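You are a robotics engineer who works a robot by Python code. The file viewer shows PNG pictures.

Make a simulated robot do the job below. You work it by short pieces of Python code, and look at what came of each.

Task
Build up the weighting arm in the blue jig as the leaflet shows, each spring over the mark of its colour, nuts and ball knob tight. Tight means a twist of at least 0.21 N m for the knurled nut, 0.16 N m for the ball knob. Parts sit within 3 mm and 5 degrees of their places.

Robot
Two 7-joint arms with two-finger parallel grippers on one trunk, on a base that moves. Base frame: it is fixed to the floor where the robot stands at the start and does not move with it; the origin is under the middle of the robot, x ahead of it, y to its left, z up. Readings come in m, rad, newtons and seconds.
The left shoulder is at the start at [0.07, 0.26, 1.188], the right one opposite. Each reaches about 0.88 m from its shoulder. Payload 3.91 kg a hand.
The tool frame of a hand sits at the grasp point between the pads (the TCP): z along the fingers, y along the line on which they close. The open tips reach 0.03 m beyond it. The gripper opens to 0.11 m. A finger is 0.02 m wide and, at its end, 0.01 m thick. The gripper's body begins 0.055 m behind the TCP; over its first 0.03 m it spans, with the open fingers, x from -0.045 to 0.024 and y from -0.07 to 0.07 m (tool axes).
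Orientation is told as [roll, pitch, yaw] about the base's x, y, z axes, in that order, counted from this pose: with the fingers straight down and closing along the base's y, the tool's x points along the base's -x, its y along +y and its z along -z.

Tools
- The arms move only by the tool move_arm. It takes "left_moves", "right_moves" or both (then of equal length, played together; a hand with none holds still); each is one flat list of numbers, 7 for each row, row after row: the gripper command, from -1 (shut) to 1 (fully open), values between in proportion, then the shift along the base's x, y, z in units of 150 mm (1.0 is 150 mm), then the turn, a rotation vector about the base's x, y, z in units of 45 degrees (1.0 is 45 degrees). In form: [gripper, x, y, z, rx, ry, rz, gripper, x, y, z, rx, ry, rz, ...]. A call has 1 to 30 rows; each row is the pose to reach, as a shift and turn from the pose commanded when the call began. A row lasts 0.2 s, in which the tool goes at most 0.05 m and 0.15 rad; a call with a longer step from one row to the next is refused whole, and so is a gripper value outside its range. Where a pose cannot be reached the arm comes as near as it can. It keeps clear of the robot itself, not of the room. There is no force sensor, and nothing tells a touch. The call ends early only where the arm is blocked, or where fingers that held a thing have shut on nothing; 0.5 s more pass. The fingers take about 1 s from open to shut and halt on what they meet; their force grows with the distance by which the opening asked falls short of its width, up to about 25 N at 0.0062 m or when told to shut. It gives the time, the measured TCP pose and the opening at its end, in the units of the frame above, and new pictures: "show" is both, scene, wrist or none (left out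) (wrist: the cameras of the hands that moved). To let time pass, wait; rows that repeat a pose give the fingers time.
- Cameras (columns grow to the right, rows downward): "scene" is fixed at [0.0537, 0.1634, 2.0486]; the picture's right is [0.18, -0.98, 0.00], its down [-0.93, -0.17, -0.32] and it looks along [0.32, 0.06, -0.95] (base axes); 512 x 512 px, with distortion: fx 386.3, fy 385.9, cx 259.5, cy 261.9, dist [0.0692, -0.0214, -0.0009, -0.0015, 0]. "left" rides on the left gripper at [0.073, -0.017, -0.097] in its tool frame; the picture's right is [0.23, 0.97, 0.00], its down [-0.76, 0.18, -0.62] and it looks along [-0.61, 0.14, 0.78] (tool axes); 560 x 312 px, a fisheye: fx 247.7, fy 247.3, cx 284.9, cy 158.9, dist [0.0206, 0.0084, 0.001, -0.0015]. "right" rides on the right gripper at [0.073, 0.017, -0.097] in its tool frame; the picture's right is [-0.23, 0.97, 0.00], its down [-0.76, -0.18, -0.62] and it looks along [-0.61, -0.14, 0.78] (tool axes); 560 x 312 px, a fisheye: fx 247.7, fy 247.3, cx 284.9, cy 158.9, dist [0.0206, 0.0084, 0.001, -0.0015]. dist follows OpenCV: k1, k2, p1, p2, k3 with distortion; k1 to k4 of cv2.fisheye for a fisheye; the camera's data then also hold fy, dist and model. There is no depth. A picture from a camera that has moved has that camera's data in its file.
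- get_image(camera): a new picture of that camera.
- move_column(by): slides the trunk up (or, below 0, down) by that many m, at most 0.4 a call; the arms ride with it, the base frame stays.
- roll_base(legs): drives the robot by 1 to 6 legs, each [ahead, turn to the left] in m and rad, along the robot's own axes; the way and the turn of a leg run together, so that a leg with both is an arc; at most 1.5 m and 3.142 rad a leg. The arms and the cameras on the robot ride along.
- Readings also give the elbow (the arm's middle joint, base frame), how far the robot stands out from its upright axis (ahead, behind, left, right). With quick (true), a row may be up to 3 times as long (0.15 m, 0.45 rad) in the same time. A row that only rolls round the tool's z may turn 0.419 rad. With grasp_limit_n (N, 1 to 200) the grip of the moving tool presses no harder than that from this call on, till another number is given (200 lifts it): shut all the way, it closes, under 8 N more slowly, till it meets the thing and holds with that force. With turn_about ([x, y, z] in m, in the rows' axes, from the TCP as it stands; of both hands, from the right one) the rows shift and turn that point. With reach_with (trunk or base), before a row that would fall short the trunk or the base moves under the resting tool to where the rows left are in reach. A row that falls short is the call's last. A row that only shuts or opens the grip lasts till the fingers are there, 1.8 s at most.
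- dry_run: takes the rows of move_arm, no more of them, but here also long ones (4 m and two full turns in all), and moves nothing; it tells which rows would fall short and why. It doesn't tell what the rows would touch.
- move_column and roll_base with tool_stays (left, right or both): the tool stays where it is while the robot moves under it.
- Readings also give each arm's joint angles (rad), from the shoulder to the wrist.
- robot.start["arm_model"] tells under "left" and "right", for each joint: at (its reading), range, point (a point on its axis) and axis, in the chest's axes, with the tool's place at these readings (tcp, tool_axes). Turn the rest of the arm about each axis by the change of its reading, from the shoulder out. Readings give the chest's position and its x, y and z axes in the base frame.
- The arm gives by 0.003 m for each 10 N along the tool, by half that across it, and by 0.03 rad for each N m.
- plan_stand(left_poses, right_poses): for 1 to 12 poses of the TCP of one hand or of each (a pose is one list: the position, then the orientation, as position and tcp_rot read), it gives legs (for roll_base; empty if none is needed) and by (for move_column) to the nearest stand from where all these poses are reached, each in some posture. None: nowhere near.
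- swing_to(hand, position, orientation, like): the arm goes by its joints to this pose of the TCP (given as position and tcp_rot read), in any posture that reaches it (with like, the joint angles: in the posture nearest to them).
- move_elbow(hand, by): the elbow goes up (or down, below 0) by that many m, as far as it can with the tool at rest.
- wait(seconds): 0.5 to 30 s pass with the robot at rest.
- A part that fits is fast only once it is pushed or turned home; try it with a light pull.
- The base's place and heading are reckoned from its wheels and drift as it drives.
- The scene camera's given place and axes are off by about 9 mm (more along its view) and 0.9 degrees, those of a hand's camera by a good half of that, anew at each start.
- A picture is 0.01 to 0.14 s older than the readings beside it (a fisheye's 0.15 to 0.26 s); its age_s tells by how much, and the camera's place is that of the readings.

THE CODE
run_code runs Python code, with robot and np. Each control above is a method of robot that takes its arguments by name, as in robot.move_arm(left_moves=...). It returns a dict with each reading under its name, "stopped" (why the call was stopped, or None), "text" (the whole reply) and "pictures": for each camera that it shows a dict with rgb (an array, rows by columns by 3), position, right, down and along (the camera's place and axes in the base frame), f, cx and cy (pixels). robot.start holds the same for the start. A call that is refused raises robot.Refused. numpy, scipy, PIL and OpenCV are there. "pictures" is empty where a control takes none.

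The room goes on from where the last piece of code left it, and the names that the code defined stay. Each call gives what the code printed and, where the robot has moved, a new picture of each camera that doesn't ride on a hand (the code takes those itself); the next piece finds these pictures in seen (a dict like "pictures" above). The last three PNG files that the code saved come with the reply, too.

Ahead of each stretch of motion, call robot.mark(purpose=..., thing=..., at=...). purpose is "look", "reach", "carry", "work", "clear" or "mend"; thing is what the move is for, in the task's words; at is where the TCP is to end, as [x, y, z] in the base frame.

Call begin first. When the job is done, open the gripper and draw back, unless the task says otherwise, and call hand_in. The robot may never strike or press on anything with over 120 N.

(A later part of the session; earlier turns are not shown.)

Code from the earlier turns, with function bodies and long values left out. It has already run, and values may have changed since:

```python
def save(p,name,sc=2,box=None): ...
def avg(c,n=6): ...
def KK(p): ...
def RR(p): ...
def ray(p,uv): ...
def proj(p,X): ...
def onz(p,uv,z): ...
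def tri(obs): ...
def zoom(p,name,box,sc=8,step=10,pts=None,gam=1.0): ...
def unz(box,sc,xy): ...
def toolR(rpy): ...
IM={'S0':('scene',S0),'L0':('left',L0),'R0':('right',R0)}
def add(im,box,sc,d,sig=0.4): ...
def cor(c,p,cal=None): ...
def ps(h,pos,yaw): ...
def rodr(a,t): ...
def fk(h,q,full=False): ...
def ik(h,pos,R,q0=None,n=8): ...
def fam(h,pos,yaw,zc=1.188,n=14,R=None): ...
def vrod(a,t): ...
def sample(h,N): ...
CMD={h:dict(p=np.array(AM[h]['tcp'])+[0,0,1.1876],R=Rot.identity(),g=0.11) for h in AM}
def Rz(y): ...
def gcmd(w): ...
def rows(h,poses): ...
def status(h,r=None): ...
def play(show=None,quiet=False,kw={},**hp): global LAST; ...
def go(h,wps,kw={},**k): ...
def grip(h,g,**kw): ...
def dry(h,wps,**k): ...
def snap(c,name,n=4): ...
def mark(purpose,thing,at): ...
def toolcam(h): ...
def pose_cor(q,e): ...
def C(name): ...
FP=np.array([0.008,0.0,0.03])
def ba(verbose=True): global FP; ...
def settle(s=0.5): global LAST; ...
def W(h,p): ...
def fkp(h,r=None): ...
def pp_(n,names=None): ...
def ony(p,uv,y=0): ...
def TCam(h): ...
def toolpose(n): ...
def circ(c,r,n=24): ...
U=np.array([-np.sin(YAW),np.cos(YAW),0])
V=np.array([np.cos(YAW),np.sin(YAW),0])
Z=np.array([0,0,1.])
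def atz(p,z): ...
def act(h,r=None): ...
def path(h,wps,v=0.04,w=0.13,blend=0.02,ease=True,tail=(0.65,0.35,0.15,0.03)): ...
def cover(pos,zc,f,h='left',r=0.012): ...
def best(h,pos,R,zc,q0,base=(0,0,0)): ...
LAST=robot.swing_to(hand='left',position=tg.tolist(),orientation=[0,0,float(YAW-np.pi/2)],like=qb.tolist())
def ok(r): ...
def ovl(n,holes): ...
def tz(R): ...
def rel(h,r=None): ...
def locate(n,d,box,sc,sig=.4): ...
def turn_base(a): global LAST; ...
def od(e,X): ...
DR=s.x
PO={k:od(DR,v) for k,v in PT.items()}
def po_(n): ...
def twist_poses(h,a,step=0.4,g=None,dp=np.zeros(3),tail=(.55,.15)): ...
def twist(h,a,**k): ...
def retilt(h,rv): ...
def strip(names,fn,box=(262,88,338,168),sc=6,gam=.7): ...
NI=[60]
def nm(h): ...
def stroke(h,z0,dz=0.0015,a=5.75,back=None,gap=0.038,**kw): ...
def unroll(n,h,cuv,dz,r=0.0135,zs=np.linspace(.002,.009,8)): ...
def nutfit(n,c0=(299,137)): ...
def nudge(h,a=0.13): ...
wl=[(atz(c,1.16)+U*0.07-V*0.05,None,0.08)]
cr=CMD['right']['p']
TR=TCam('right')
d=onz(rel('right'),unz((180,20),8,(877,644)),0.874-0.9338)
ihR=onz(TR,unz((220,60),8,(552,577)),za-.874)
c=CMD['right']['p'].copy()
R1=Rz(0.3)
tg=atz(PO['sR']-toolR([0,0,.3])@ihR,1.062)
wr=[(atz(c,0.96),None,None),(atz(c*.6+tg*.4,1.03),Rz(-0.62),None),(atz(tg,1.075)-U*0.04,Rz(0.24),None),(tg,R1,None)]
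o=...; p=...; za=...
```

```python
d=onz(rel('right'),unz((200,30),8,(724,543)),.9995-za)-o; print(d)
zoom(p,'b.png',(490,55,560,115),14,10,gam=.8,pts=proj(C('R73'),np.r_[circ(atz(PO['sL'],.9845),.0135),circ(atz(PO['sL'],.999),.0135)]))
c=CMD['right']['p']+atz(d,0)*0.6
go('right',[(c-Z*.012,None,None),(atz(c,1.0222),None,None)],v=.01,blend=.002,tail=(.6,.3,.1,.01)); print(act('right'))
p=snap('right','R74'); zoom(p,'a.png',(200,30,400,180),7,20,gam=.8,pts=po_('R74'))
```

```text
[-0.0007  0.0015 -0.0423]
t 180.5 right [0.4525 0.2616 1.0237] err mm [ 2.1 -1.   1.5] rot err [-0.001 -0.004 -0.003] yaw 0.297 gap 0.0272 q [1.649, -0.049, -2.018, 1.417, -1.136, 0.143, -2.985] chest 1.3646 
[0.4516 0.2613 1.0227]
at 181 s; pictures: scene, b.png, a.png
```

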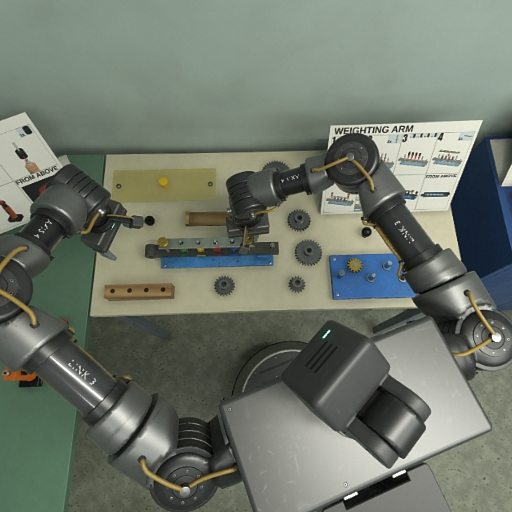

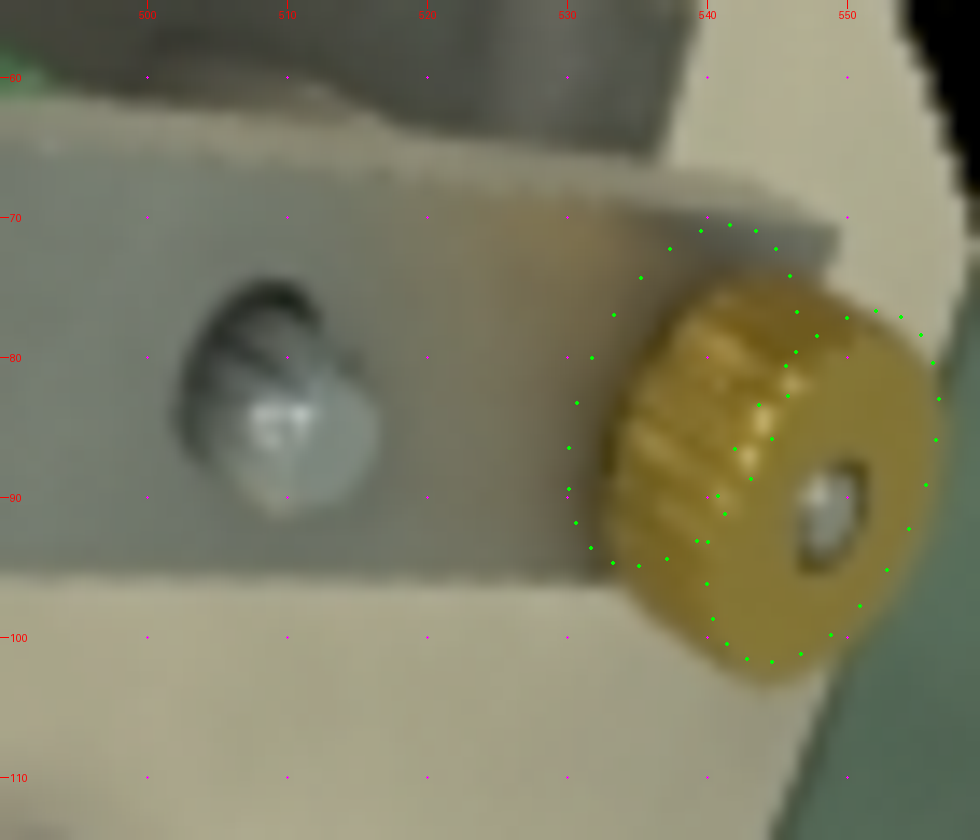

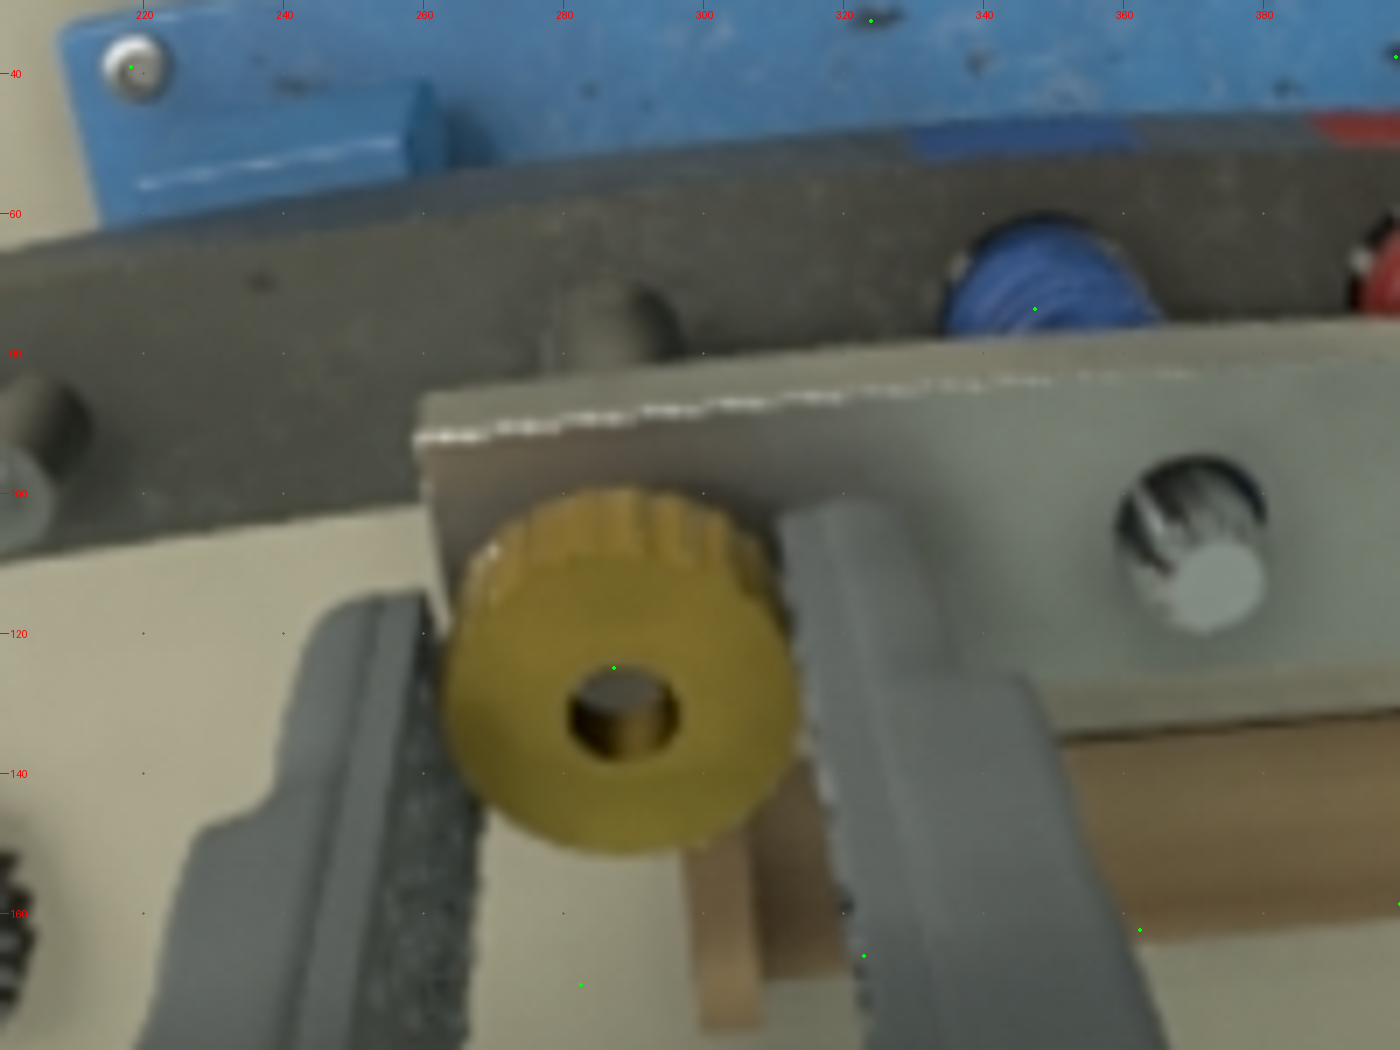

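```python
c=CMD['right']['p']; AXR=np.array([0.4505,0.2615,1.0205])
mark('work','second knurled nut',atz(AXR,1.017))
twist('right',-5.7,dp=AXR-c,step=.41); print(act('right')); snap('right','R75'); NI[0]=75
N=stroke('right',1.021,dz=.0013,a=5.7)
RB=(250,86,326,166); strip(['R74','R75']+N,'a.png',box=RB,gam=.8)
zoom(IM['L46'][1],'b.png',(400,140,560,285),8,50,gam=.7)
```

```text
t 184.0 right [0.449  0.2618 1.0224] err mm [-1.5  0.3  1.9] rot err [0.001 0.    0.008] yaw 0.891 gap 0.0264 q [1.569, -0.021, -1.873, 1.388, -1.274, 0.054, 2.642] chest 1.366 
[0.4486 0.2608 1.0226]
t 185.0 right [0.4491 0.261  1.0203] err mm [-1.4 -0.5 -0.2] rot err [0.001 0.    0.002] yaw 0.885 gap 0.0374 q [1.566, -0.019, -1.873, 1.384, -1.272, 0.051, 2.642] chest 1.3645 
t 188.9 right [0.4518 0.2603 1.0212] err mm [ 1.3 -1.2  0.2] rot err [ 0.006 -0.001  0.007] yaw 0.307 gap 0.0266 q [1.805, -0.136, -2.323, 1.492, -0.796, 0.281, -2.817] chest 1.3651 
t 192.5 right [0.4507 0.2615 1.0198] err mm [0.2 0.  0.1] rot err [ 0.003  0.001 -0.003] yaw 0.880 gap 0.0266 q [1.581, -0.023, -1.901, 1.393, -1.243, 0.068, 2.658] chest 1.3658 
z 1.0207 -> [0.4507 0.2624 1.0202]
at 193 s; pictures: scene, a.png, b.png
```

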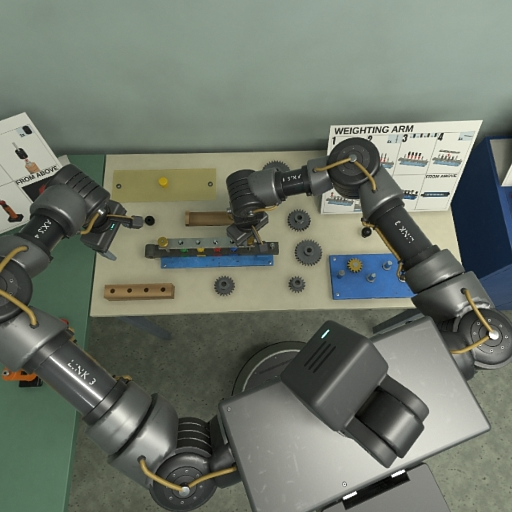

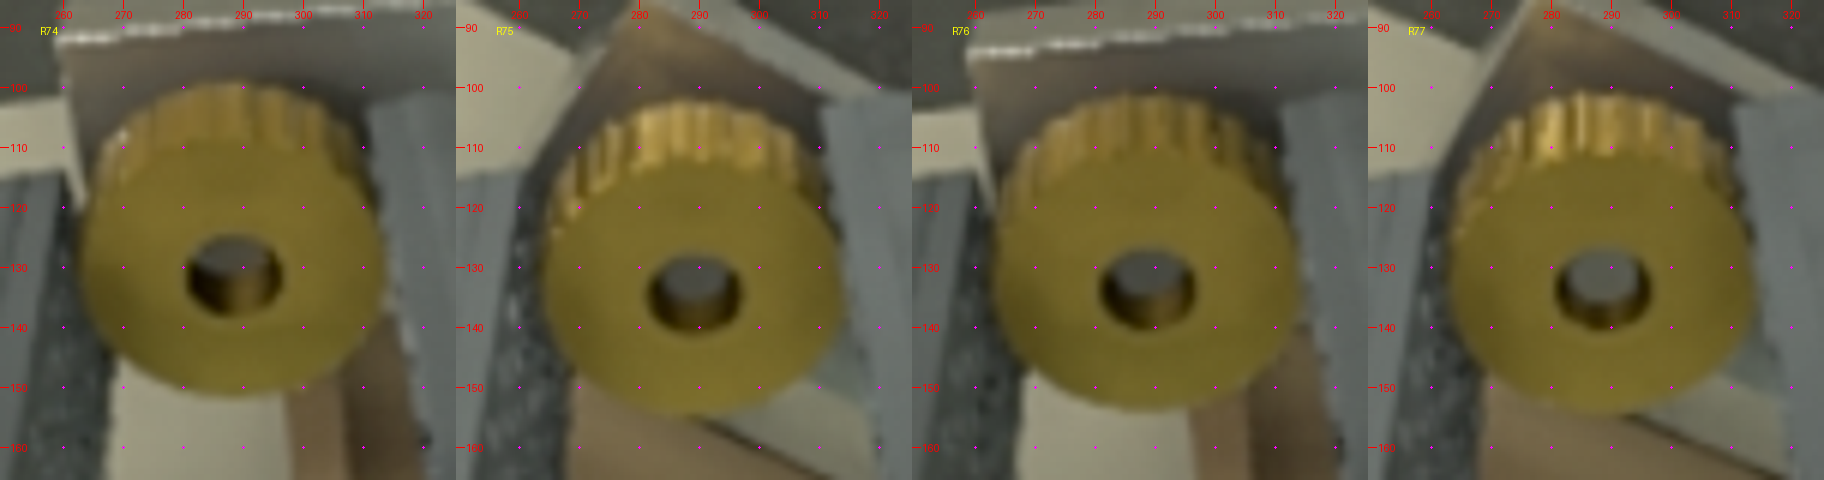

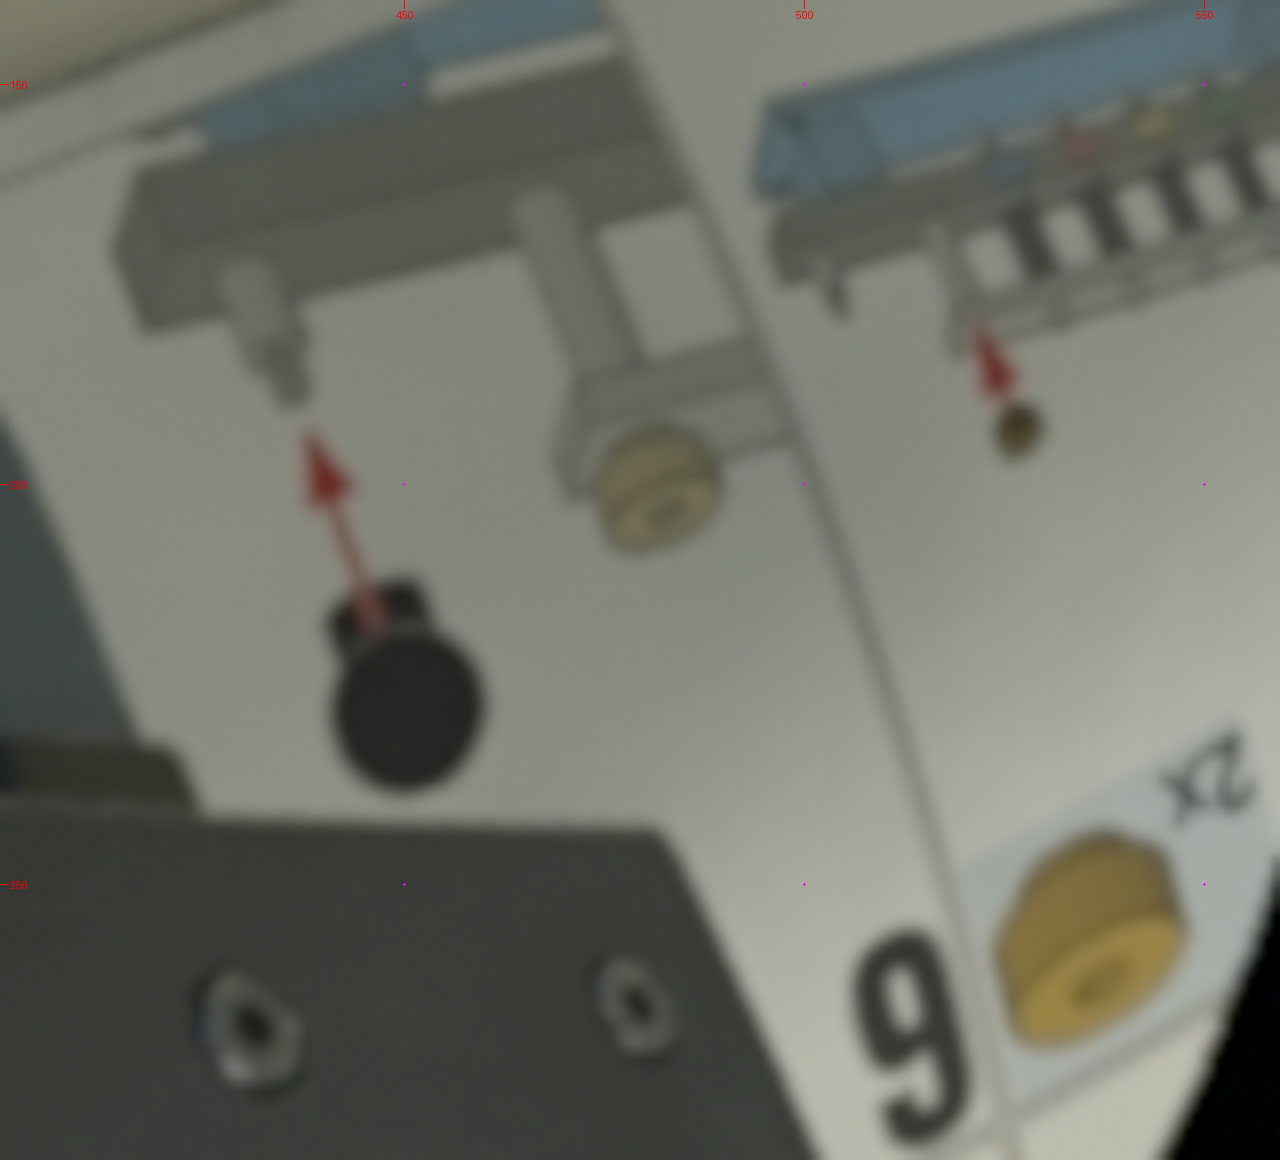

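```python
N1=stroke('right',1.0198,dz=.0012,a=5.7); N2=stroke('right',1.0186,dz=.0011,a=5.7)
strip(N1+N2,'a.png',box=RB,gam=.8)
for n in ['R75','R77']+N1+N2: print(n,np.round(nutfit(n,(288,134)),2).tolist())
```

```text
t 193.1 right [0.451  0.2608 1.0186] err mm [ 0.5 -0.7 -1.1] rot err [ 0.003  0.001 -0.003] yaw 0.880 gap 0.0374 q [1.58, -0.021, -1.901, 1.395, -1.243, 0.066, 2.658] chest 1.3658 
t 197.3 right [0.4506 0.263  1.0188] err mm [ 0.1  1.5 -1. ] rot err [0.    0.    0.005] yaw 0.305 gap 0.0265 q [1.784, -0.134, -2.299, 1.473, -0.833, 0.274, -2.836] chest 1.3664 
t 200.9 right [0.4506 0.2616 1.0187] err mm [0.1 0.1 0.1] rot err [ 0.001  0.003 -0.004] yaw 0.879 gap 0.0263 q [1.553, -0.023, -1.869, 1.372, -1.274, 0.044, 2.639] chest 1.3671 
z 1.0186 -> [0.4497 0.2622 1.0181]
t 201.8 right [0.4501 0.2613 1.018 ] err mm [-0.4 -0.2 -0.6] rot err [-0.001 -0.     0.006] yaw 0.889 gap 0.0374 q [1.553, -0.021, -1.871, 1.374, -1.274, 0.044, 2.63] chest 1.367 
t 205.8 right [0.4518 0.261  1.018 ] err mm [ 1.3 -0.5 -0.6] rot err [ 0.005 -0.002  0.002] yaw 0.302 gap 0.0267 q [1.798, -0.141, -2.327, 1.485, -0.796, 0.279, -2.815] chest 1.3664 
t 209.4 right [0.4508 0.2627 1.0181] err mm [0.3 1.2 0.6] rot err [ 0.002  0.002 -0.007] yaw 0.876 gap 0.0268 q [1.562, -0.019, -1.878, 1.386, -1.264, 0.045, 2.653] chest 1.3673 
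z 1.0181 -> [0.4503 0.2625 1.0186]
R75 [[289.22, 133.7], [0.42, -2.96]]
R77 [[288.62, 132.84], [0.14, -1.76]]
R78 [[288.46, 133.73], [0.27, -2.42]]
R79 [[288.53, 133.67], [0.1, -1.07]]
R80 [[288.69, 133.46], [0.05, -1.45]]
R81 [[288.96, 134.49], [0.03, -0.29]]
at 209 s; pictures: scene, a.png
```

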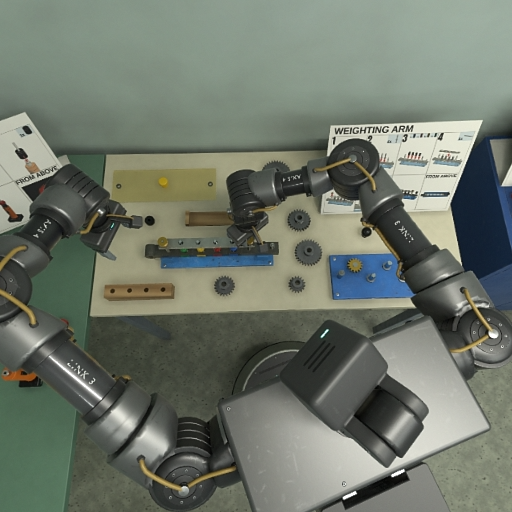

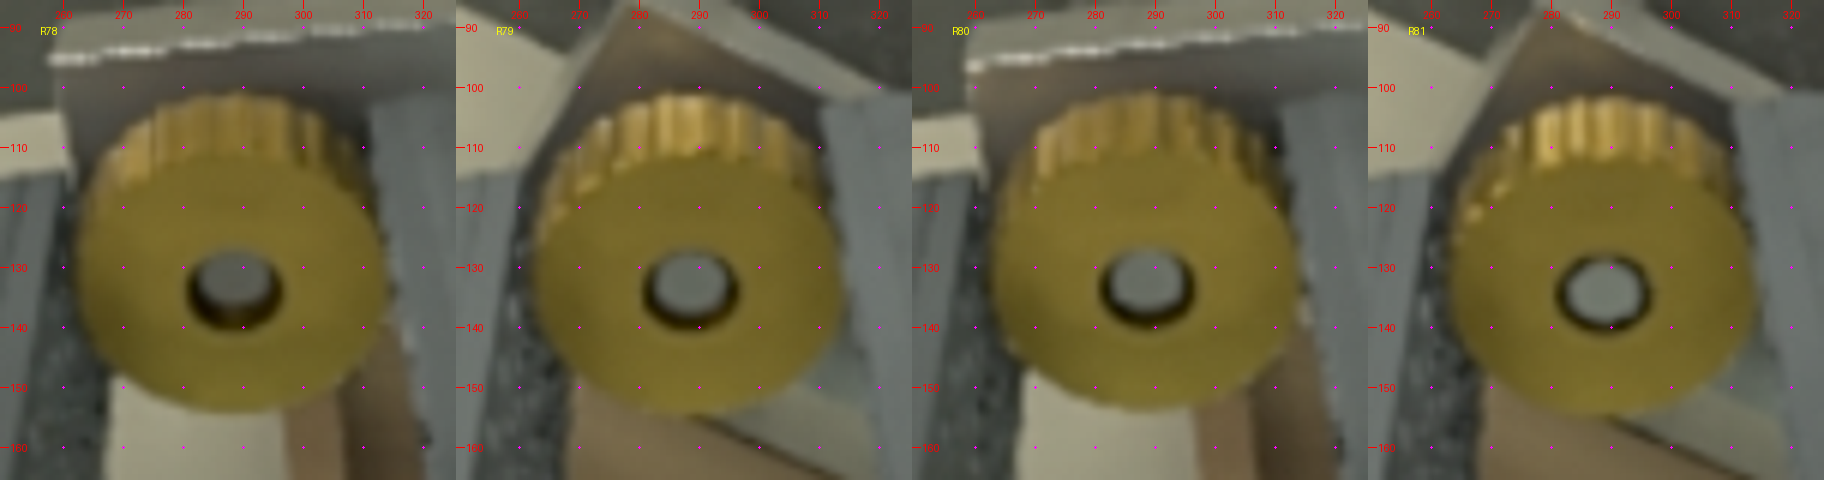

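```python
N=stroke('right',1.0175,dz=.0004,a=4.2)
n=nudge('right'); strip([N[1],n],'a.png',box=(238,72,338,166),sc=9,gam=.8)
for k in N+[n]: print(k,np.round(nutfit(k,(288,134)),2).tolist())
```

```text
t 210.2 right [0.4509 0.2605 1.0162] err mm [ 0.4 -1.  -1.3] rot err [ 0.003  0.    -0.002] yaw 0.881 gap 0.0374 q [1.562, -0.016, -1.88, 1.391, -1.262, 0.045, 2.648] chest 1.3657 
t 213.5 right [0.4496 0.2611 1.0165] err mm [-0.9 -0.4 -1. ] rot err [-0.003 -0.001  0.005] yaw -1.195 gap 0.0266 q [1.733, -0.103, -2.206, 1.454, -0.942, 0.234, -1.395] chest 1.3662 
t 216.4 right [0.4508 0.2622 1.0165] err mm [ 0.3  0.7 -0.6] rot err [ 0.004 -0.     0.004] yaw 0.887 gap 0.0266 q [1.574, -0.024, -1.901, 1.384, -1.243, 0.063, 2.648] chest 1.3651 
z 1.0166 -> [0.4506 0.2626 1.0168]
t 217.2 right [0.4508 0.2612 1.0161] err mm [ 0.3 -0.3 -1. ] rot err [0.003 0.004 0.011] yaw 0.764 gap 0.0267 q [1.56, -0.017, -1.874, 1.386, -1.265, 0.045, 2.765] chest 1.365 
R82 [[289.18, 135.77], [0.1, -0.04]]
R83 [[288.42, 133.35], [0.13, -0.21]]
R84 [[288.99, 134.18], [0.08, 0.11]]
at 217 s; pictures: scene, a.png
```

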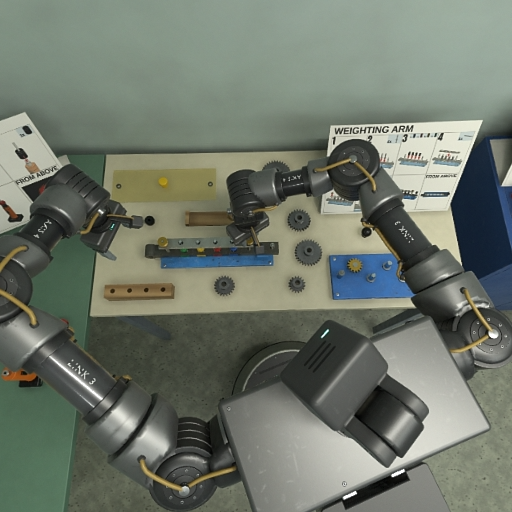

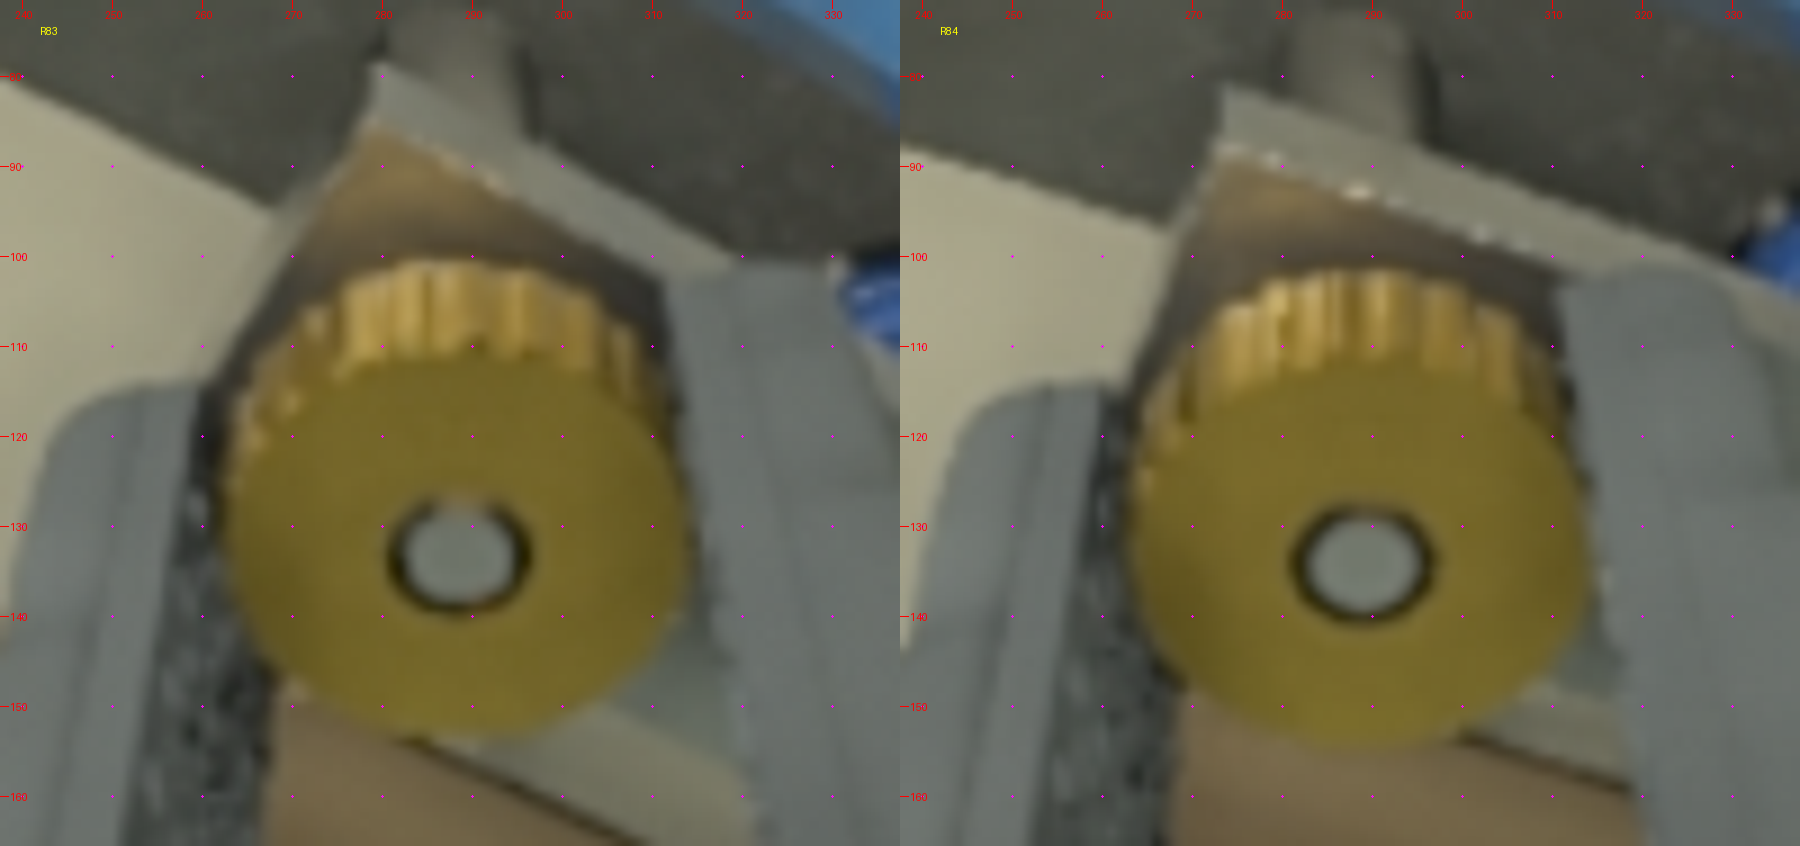

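```python
c=CMD['right']['p'].copy()
mark('clear','second knurled nut',atz(c,1.06))
grip('right',0.046); snap('right','R85')
tg=atz(PO['ball'],0.901)
mark('reach','ball knob',tg)
# unwind the wrist while rising, then the rest on the way over
yaw0=0.753-2*np.pi; yaw1=-0.35
P1=twist_poses('right',3.6,step=.41,dp=Z*0.004,tail=(.6,))
try:
    r=robot.dry_run(right_moves=rows('right',twist_poses('right',3.6,step=.41,dp=Z*0.045,tail=(.6,)))); print(r['text'])
except Exception as e: print(e)
wr=[(atz(c,1.06),Rz(yaw0+.9),0.052),(atz(c*.55+tg*.45,1.045),Rz(yaw0+3.0),None),(atz(tg,0.995),Rz(yaw1),None),(atz(tg,0.945),None,None)]
PQ=path('right',wr,v=.04,w=.4,blend=.015); print(len(PQ))
r=robot.dry_run(right_moves=rows('right',PQ)); print(r['text'])
if ok(r):
    play(right=PQ,kw=dict(quick=True)); print(act('right'))
    p=snap('right','R86'); zoom(p,'a.png',(200,20,380,170),8,20,gam=.6,pts=po_('R86'))
```

```text
t 218.1 right [0.4505 0.2603 1.0175] err mm [ 0.  -1.2  0.4] rot err [ 0.001  0.001 -0.   ] yaw 0.753 gap 0.0455 q [1.56, -0.017, -1.873, 1.384, -1.269, 0.047, 2.772] chest 1.3651 
every row is in reach
18
every row is in reach
t 222.1 right [ 0.5817 -0.0986  0.9455] err mm [1.8 1.6 0.5] rot err [-0.001 -0.002  0.   ] yaw -0.350 gap 0.0526 q [1.578, 0.885, -2.203, 1.84, -0.958, -0.154, -2.915] chest 1.3648 
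[ 0.5817 -0.0986  0.9455]
at 222 s; pictures: scene, a.png
```

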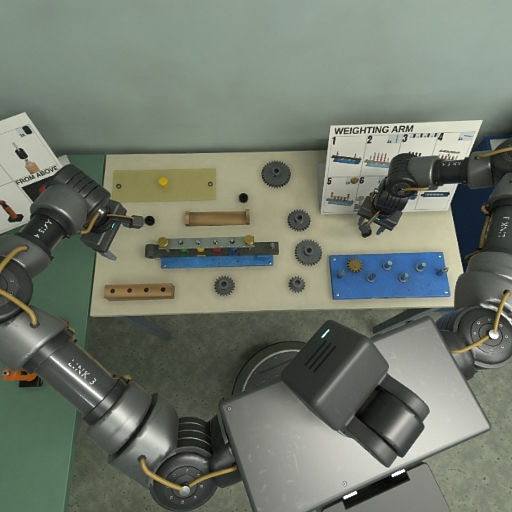

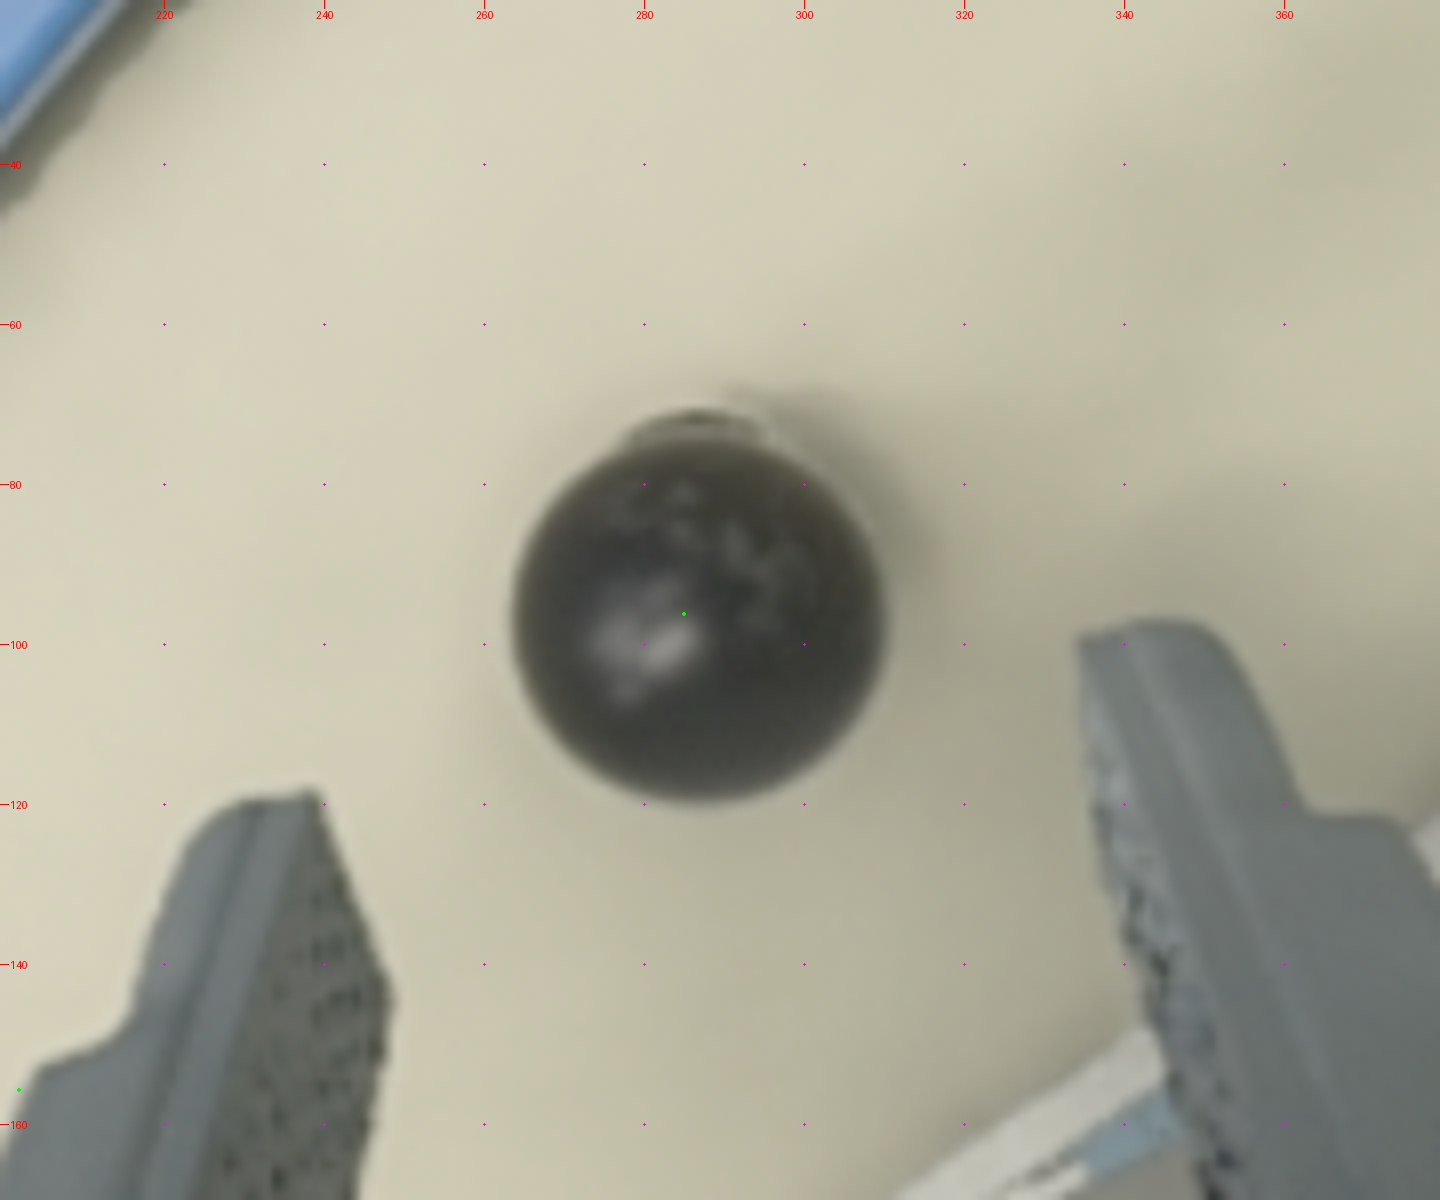

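```python
d=onz(rel('right'),unz((200,20),8,(699,622)),0.883-0.9455); print(d)
c=CMD['right']['p']+atz(d,0)+np.array([.0018,.0016,0])*.45
go('right',[(atz(c,0.899),None,0.046)],v=.02,tail=(.6,.25,.05)); grip('right',0.0); print(act('right'))
p=snap('right','R87'); za=act('right')[2]; ZB=za
zoom(p,'a.png',(220,60,380,190),8,20,gam=.6,pts=proj(TR,np.r_[[(0,0,za-.883)],circ((0,0,za-.8595),.01)]))
```

```text
[-0.0009 -0.0005 -0.0625]
t 223.4 right [ 0.5797 -0.1006  0.8983] err mm [-0.1 -0.6 -0.7] rot err [-0.001 -0.002  0.   ] yaw -0.350 gap 0.0465 q [1.463, 0.848, -2.208, 1.747, -0.869, -0.187, -2.964] chest 1.3648 
t 224.2 right [ 0.58   -0.1007  0.898 ] err mm [ 0.2 -0.7 -1. ] rot err [-0.001 -0.002  0.   ] yaw -0.350 gap 0.0309 q [1.463, 0.848, -2.208, 1.745, -0.869, -0.185, -2.965] chest 1.3648 
[ 0.5796 -0.1003  0.8982]
at 224 s; pictures: scene, a.png
```

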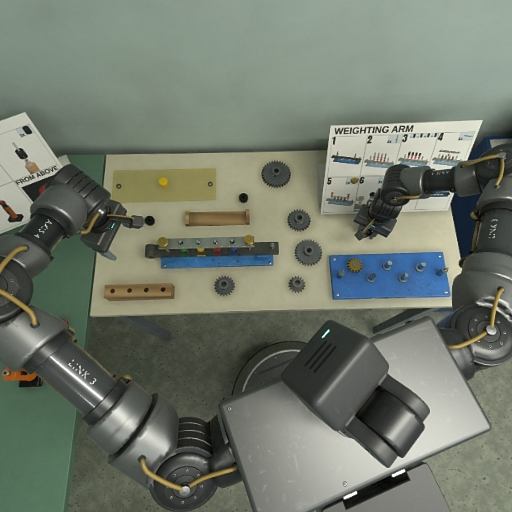

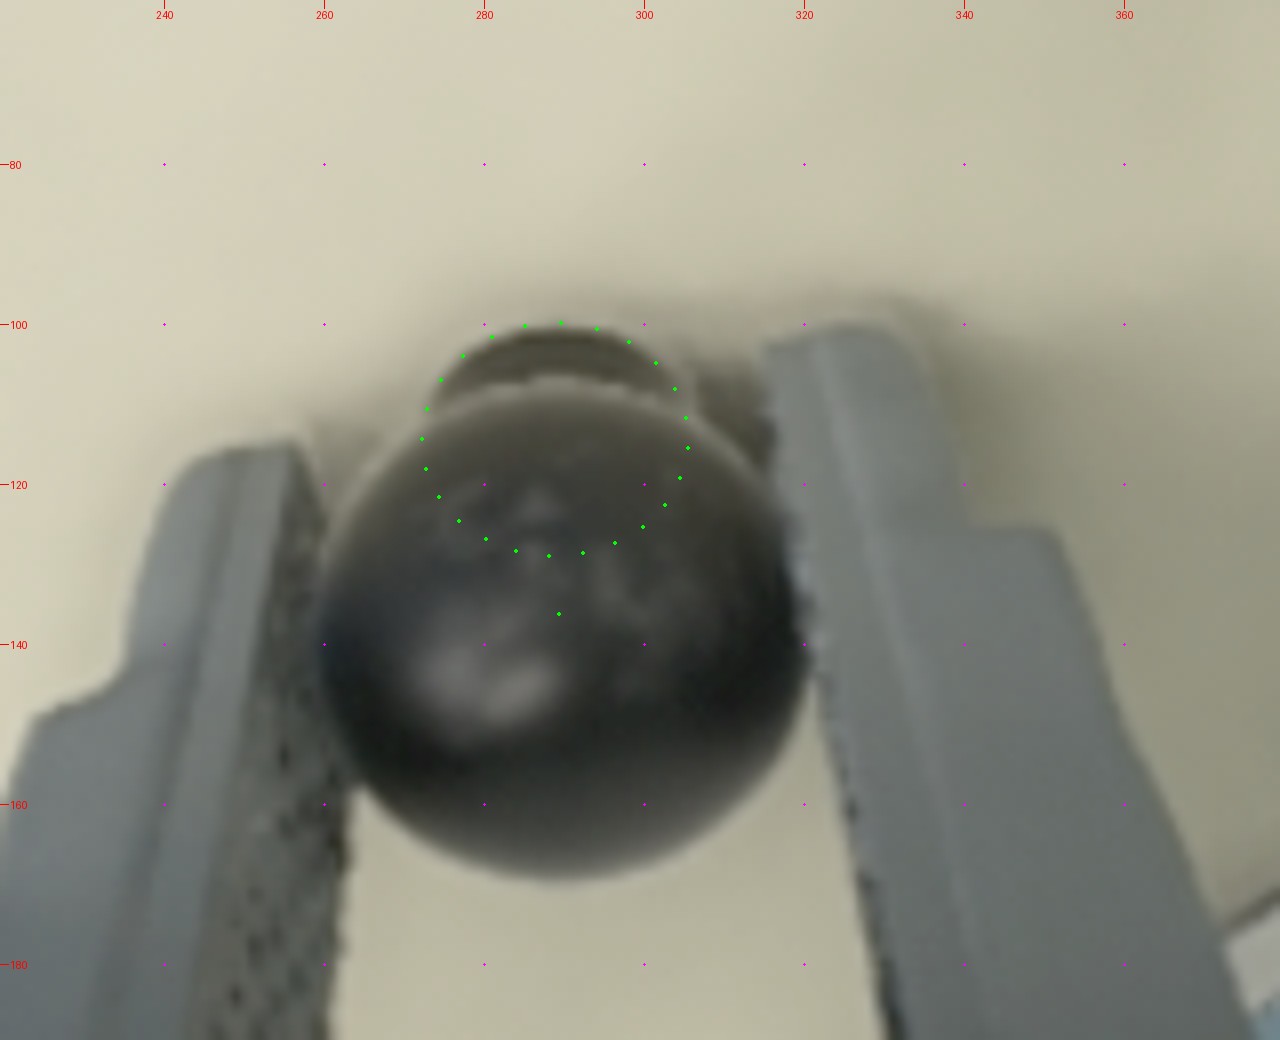

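```python
ihR=np.array([-.0005,0,0]); c=CMD['right']['p'].copy(); R1=Rz(0.38)
print('stud top',tri([(C('R73'),unz((200,30),8,(72,463))),(pose_cor(C('L45'),np.zeros(6))|dict(position=od(DR,C('L45')['position']+[0,.0012,0]),right=Rz(DR[2]).apply(C('L45')['right']),down=Rz(DR[2]).apply(C('L45')['down']),along=Rz(DR[2]).apply(C('L45')['along'])),unz((160,10),12,(316,357)))]),PO['sK'])
tg=atz(PO['sK']-toolR([0,0,.38])@ihR,1.025)
mark('carry','ball knob',atz(tg,0.988))
wr=[(atz(c,0.96),None,None),(atz(tg,1.037)-U*0.07+V*0.015,Rz(0.25),None),(atz(tg,1.035),R1,None),(tg,R1,None)]
if ok(dry('right',wr+[(atz(tg,.98),None,None)],v=.044,w=.145)):
    go('right',wr,v=.044,w=.145,blend=.016); print(act('right')); print([l for l in LAST['text'].split('\n') if 'allow' in l])
    p=snap('right','R88'); za=act('right')[2]; o=toolR([0,0,.38])@ihR
    zoom(p,'a.png',(220,40,400,180),8,20,gam=.6,pts=proj(rel('right'),np.r_[circ(atz(o,.954-za),.003),circ(atz(o,.944-za),.007),circ(atz(o,.925-za),.007)]))
    zoom(p,'b.png',(0,0,560,312),3,50,gam=.8,pts=po_('R88'))
```

```text
stud top (array([0.4639, 0.1937, 0.9571]), [array([0.8, 0.1]), array([-0.1,  0.8])]) [0.4632 0.1922 0.954 ]
every row is in reach
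t 227.2 right [0.4629 0.1912 1.0255] err mm [ 0.2 -0.8  0.5] rot err [ 0.004 -0.     0.003] yaw 0.383 gap 0.0309 q [1.684, 0.138, -2.035, 1.696, -1.108, 0.054, -3.004] chest 1.364 
[0.4629 0.1912 1.0252]
["right joints allow a turn about the tool's z of: [6.109, 0.0]"]
at 227 s; pictures: scene, a.png, b.png
```

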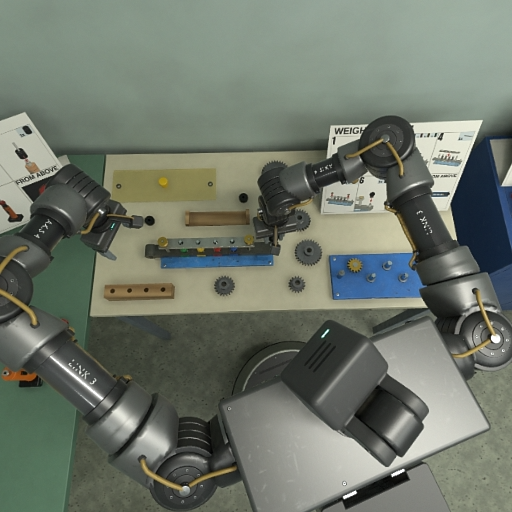

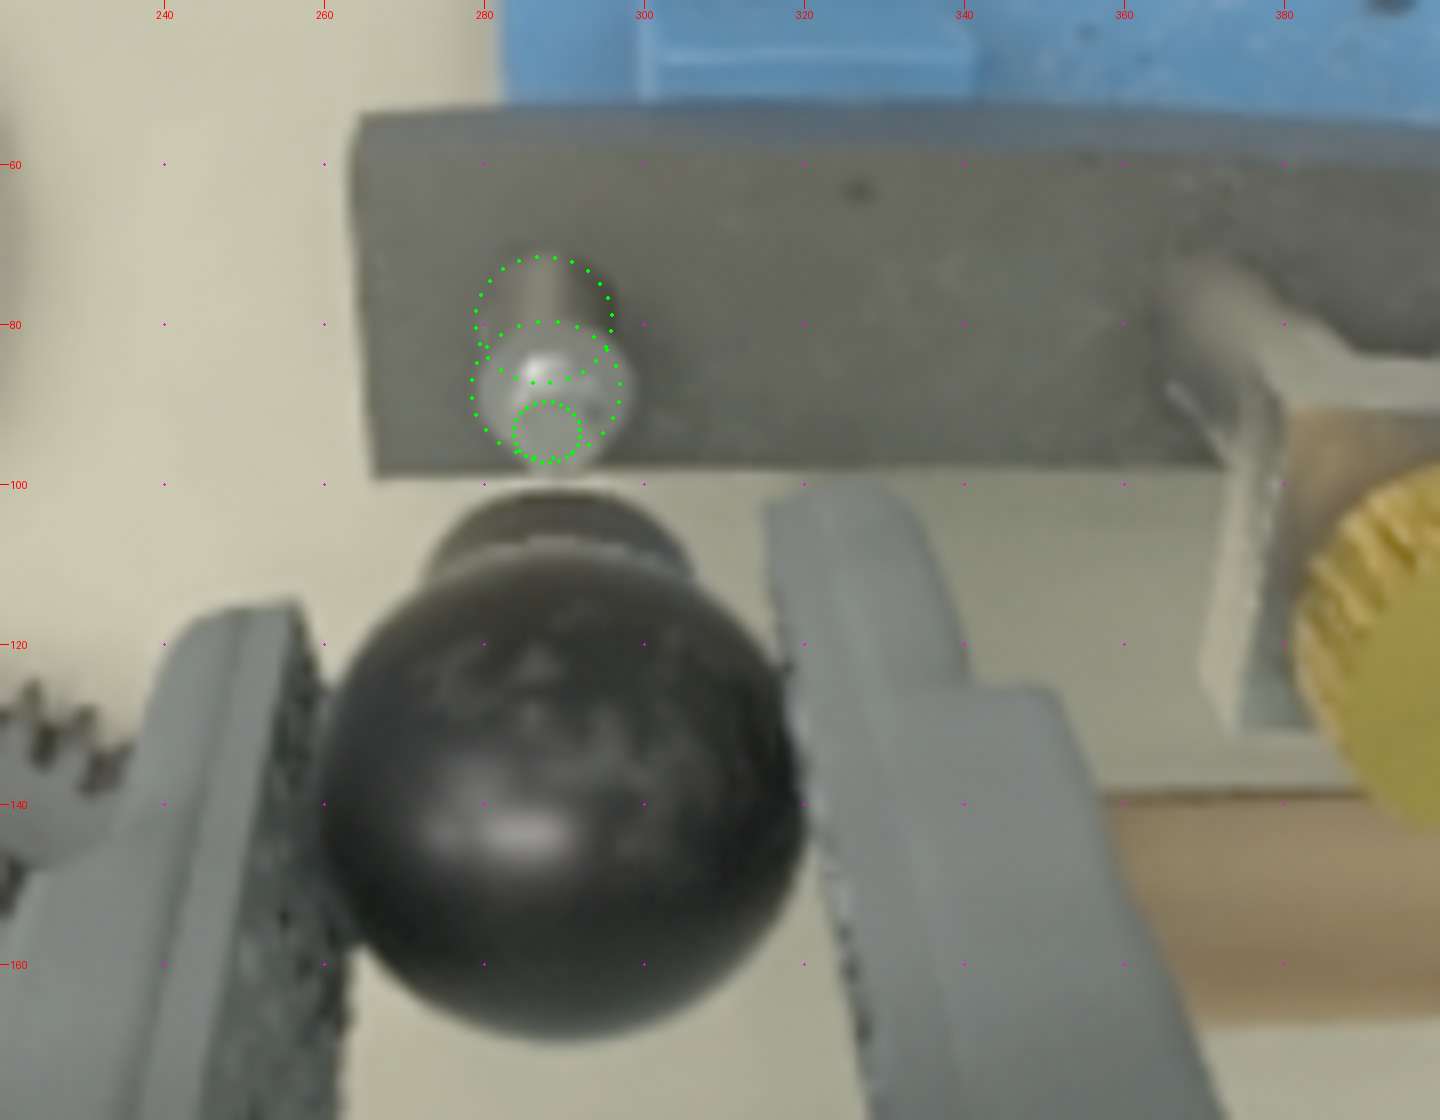

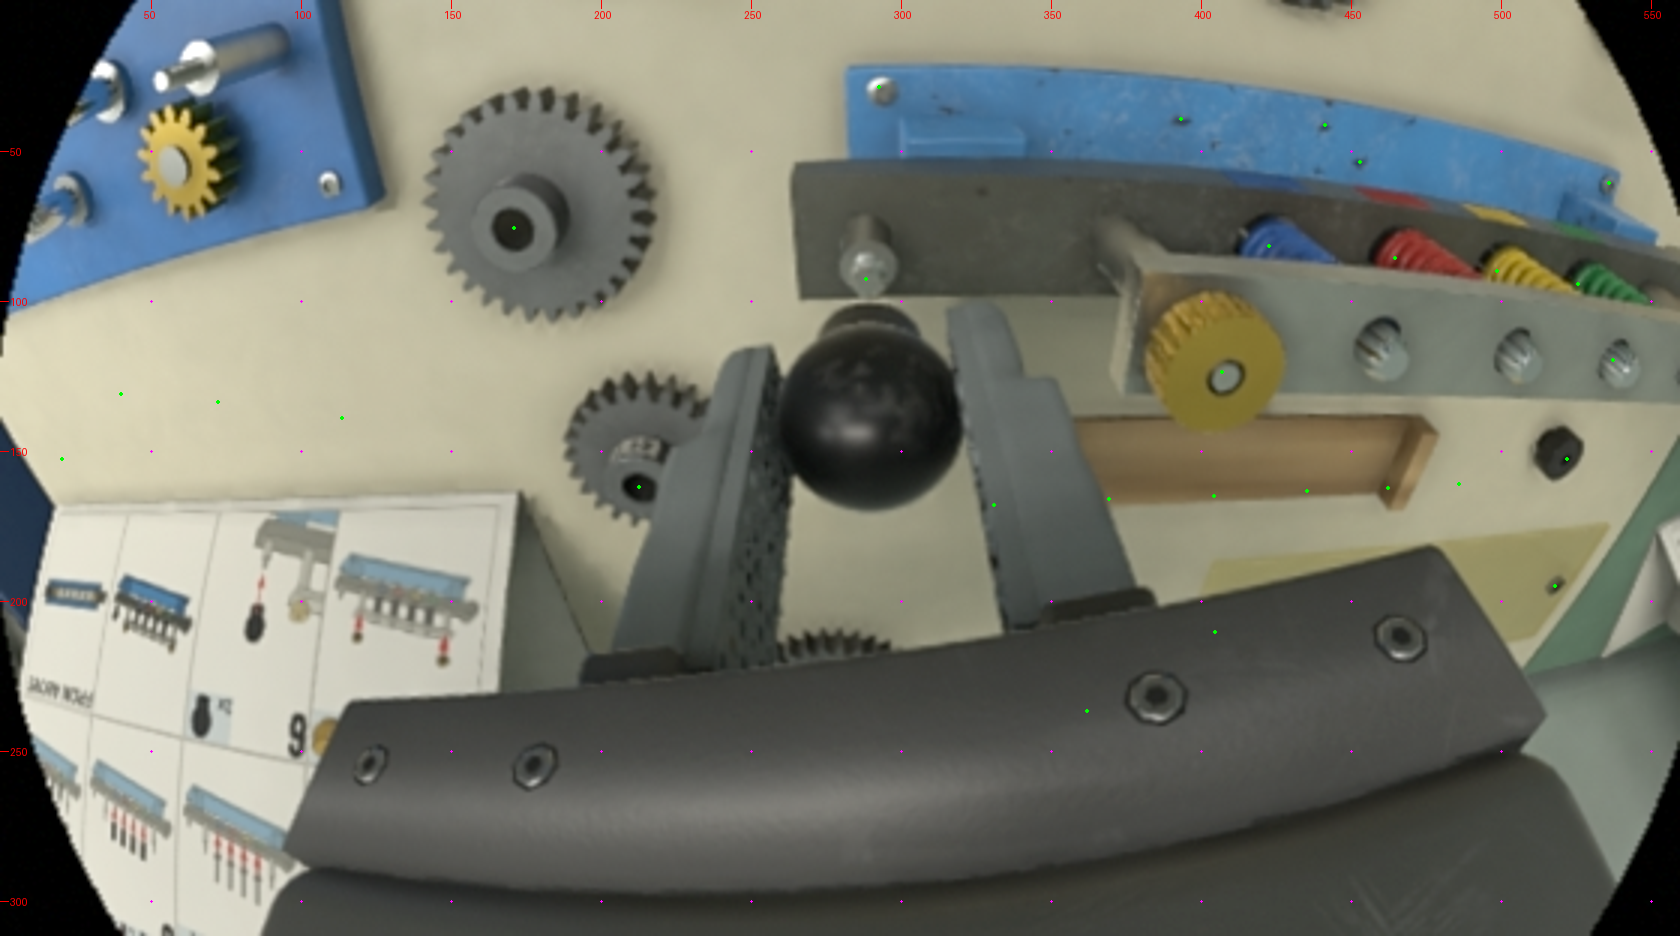

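```python
c=CMD['right']['p']+toolR([0,0,.38])@[0,.0004,0]
go('right',[(atz(c,0.9865),Rz(0.31),None)],v=.01,tail=(.6,.3,.1,.01)); print(act('right'))
p=snap('right','R89'); zoom(p,'a.png',(220,40,400,180),8,20,gam=.6,pts=po_('R89'))
```

```text
t 229.1 right [0.4629 0.1921 0.9886] err mm [ 0.3 -0.3  2.1] rot err [0.    0.002 0.004] yaw 0.314 gap 0.0309 q [1.611, 0.119, -2.061, 1.63, -1.084, 0.016, -2.979] chest 1.364 
[0.4628 0.1915 0.989 ]
at 229 s; pictures: scene, a.png
```

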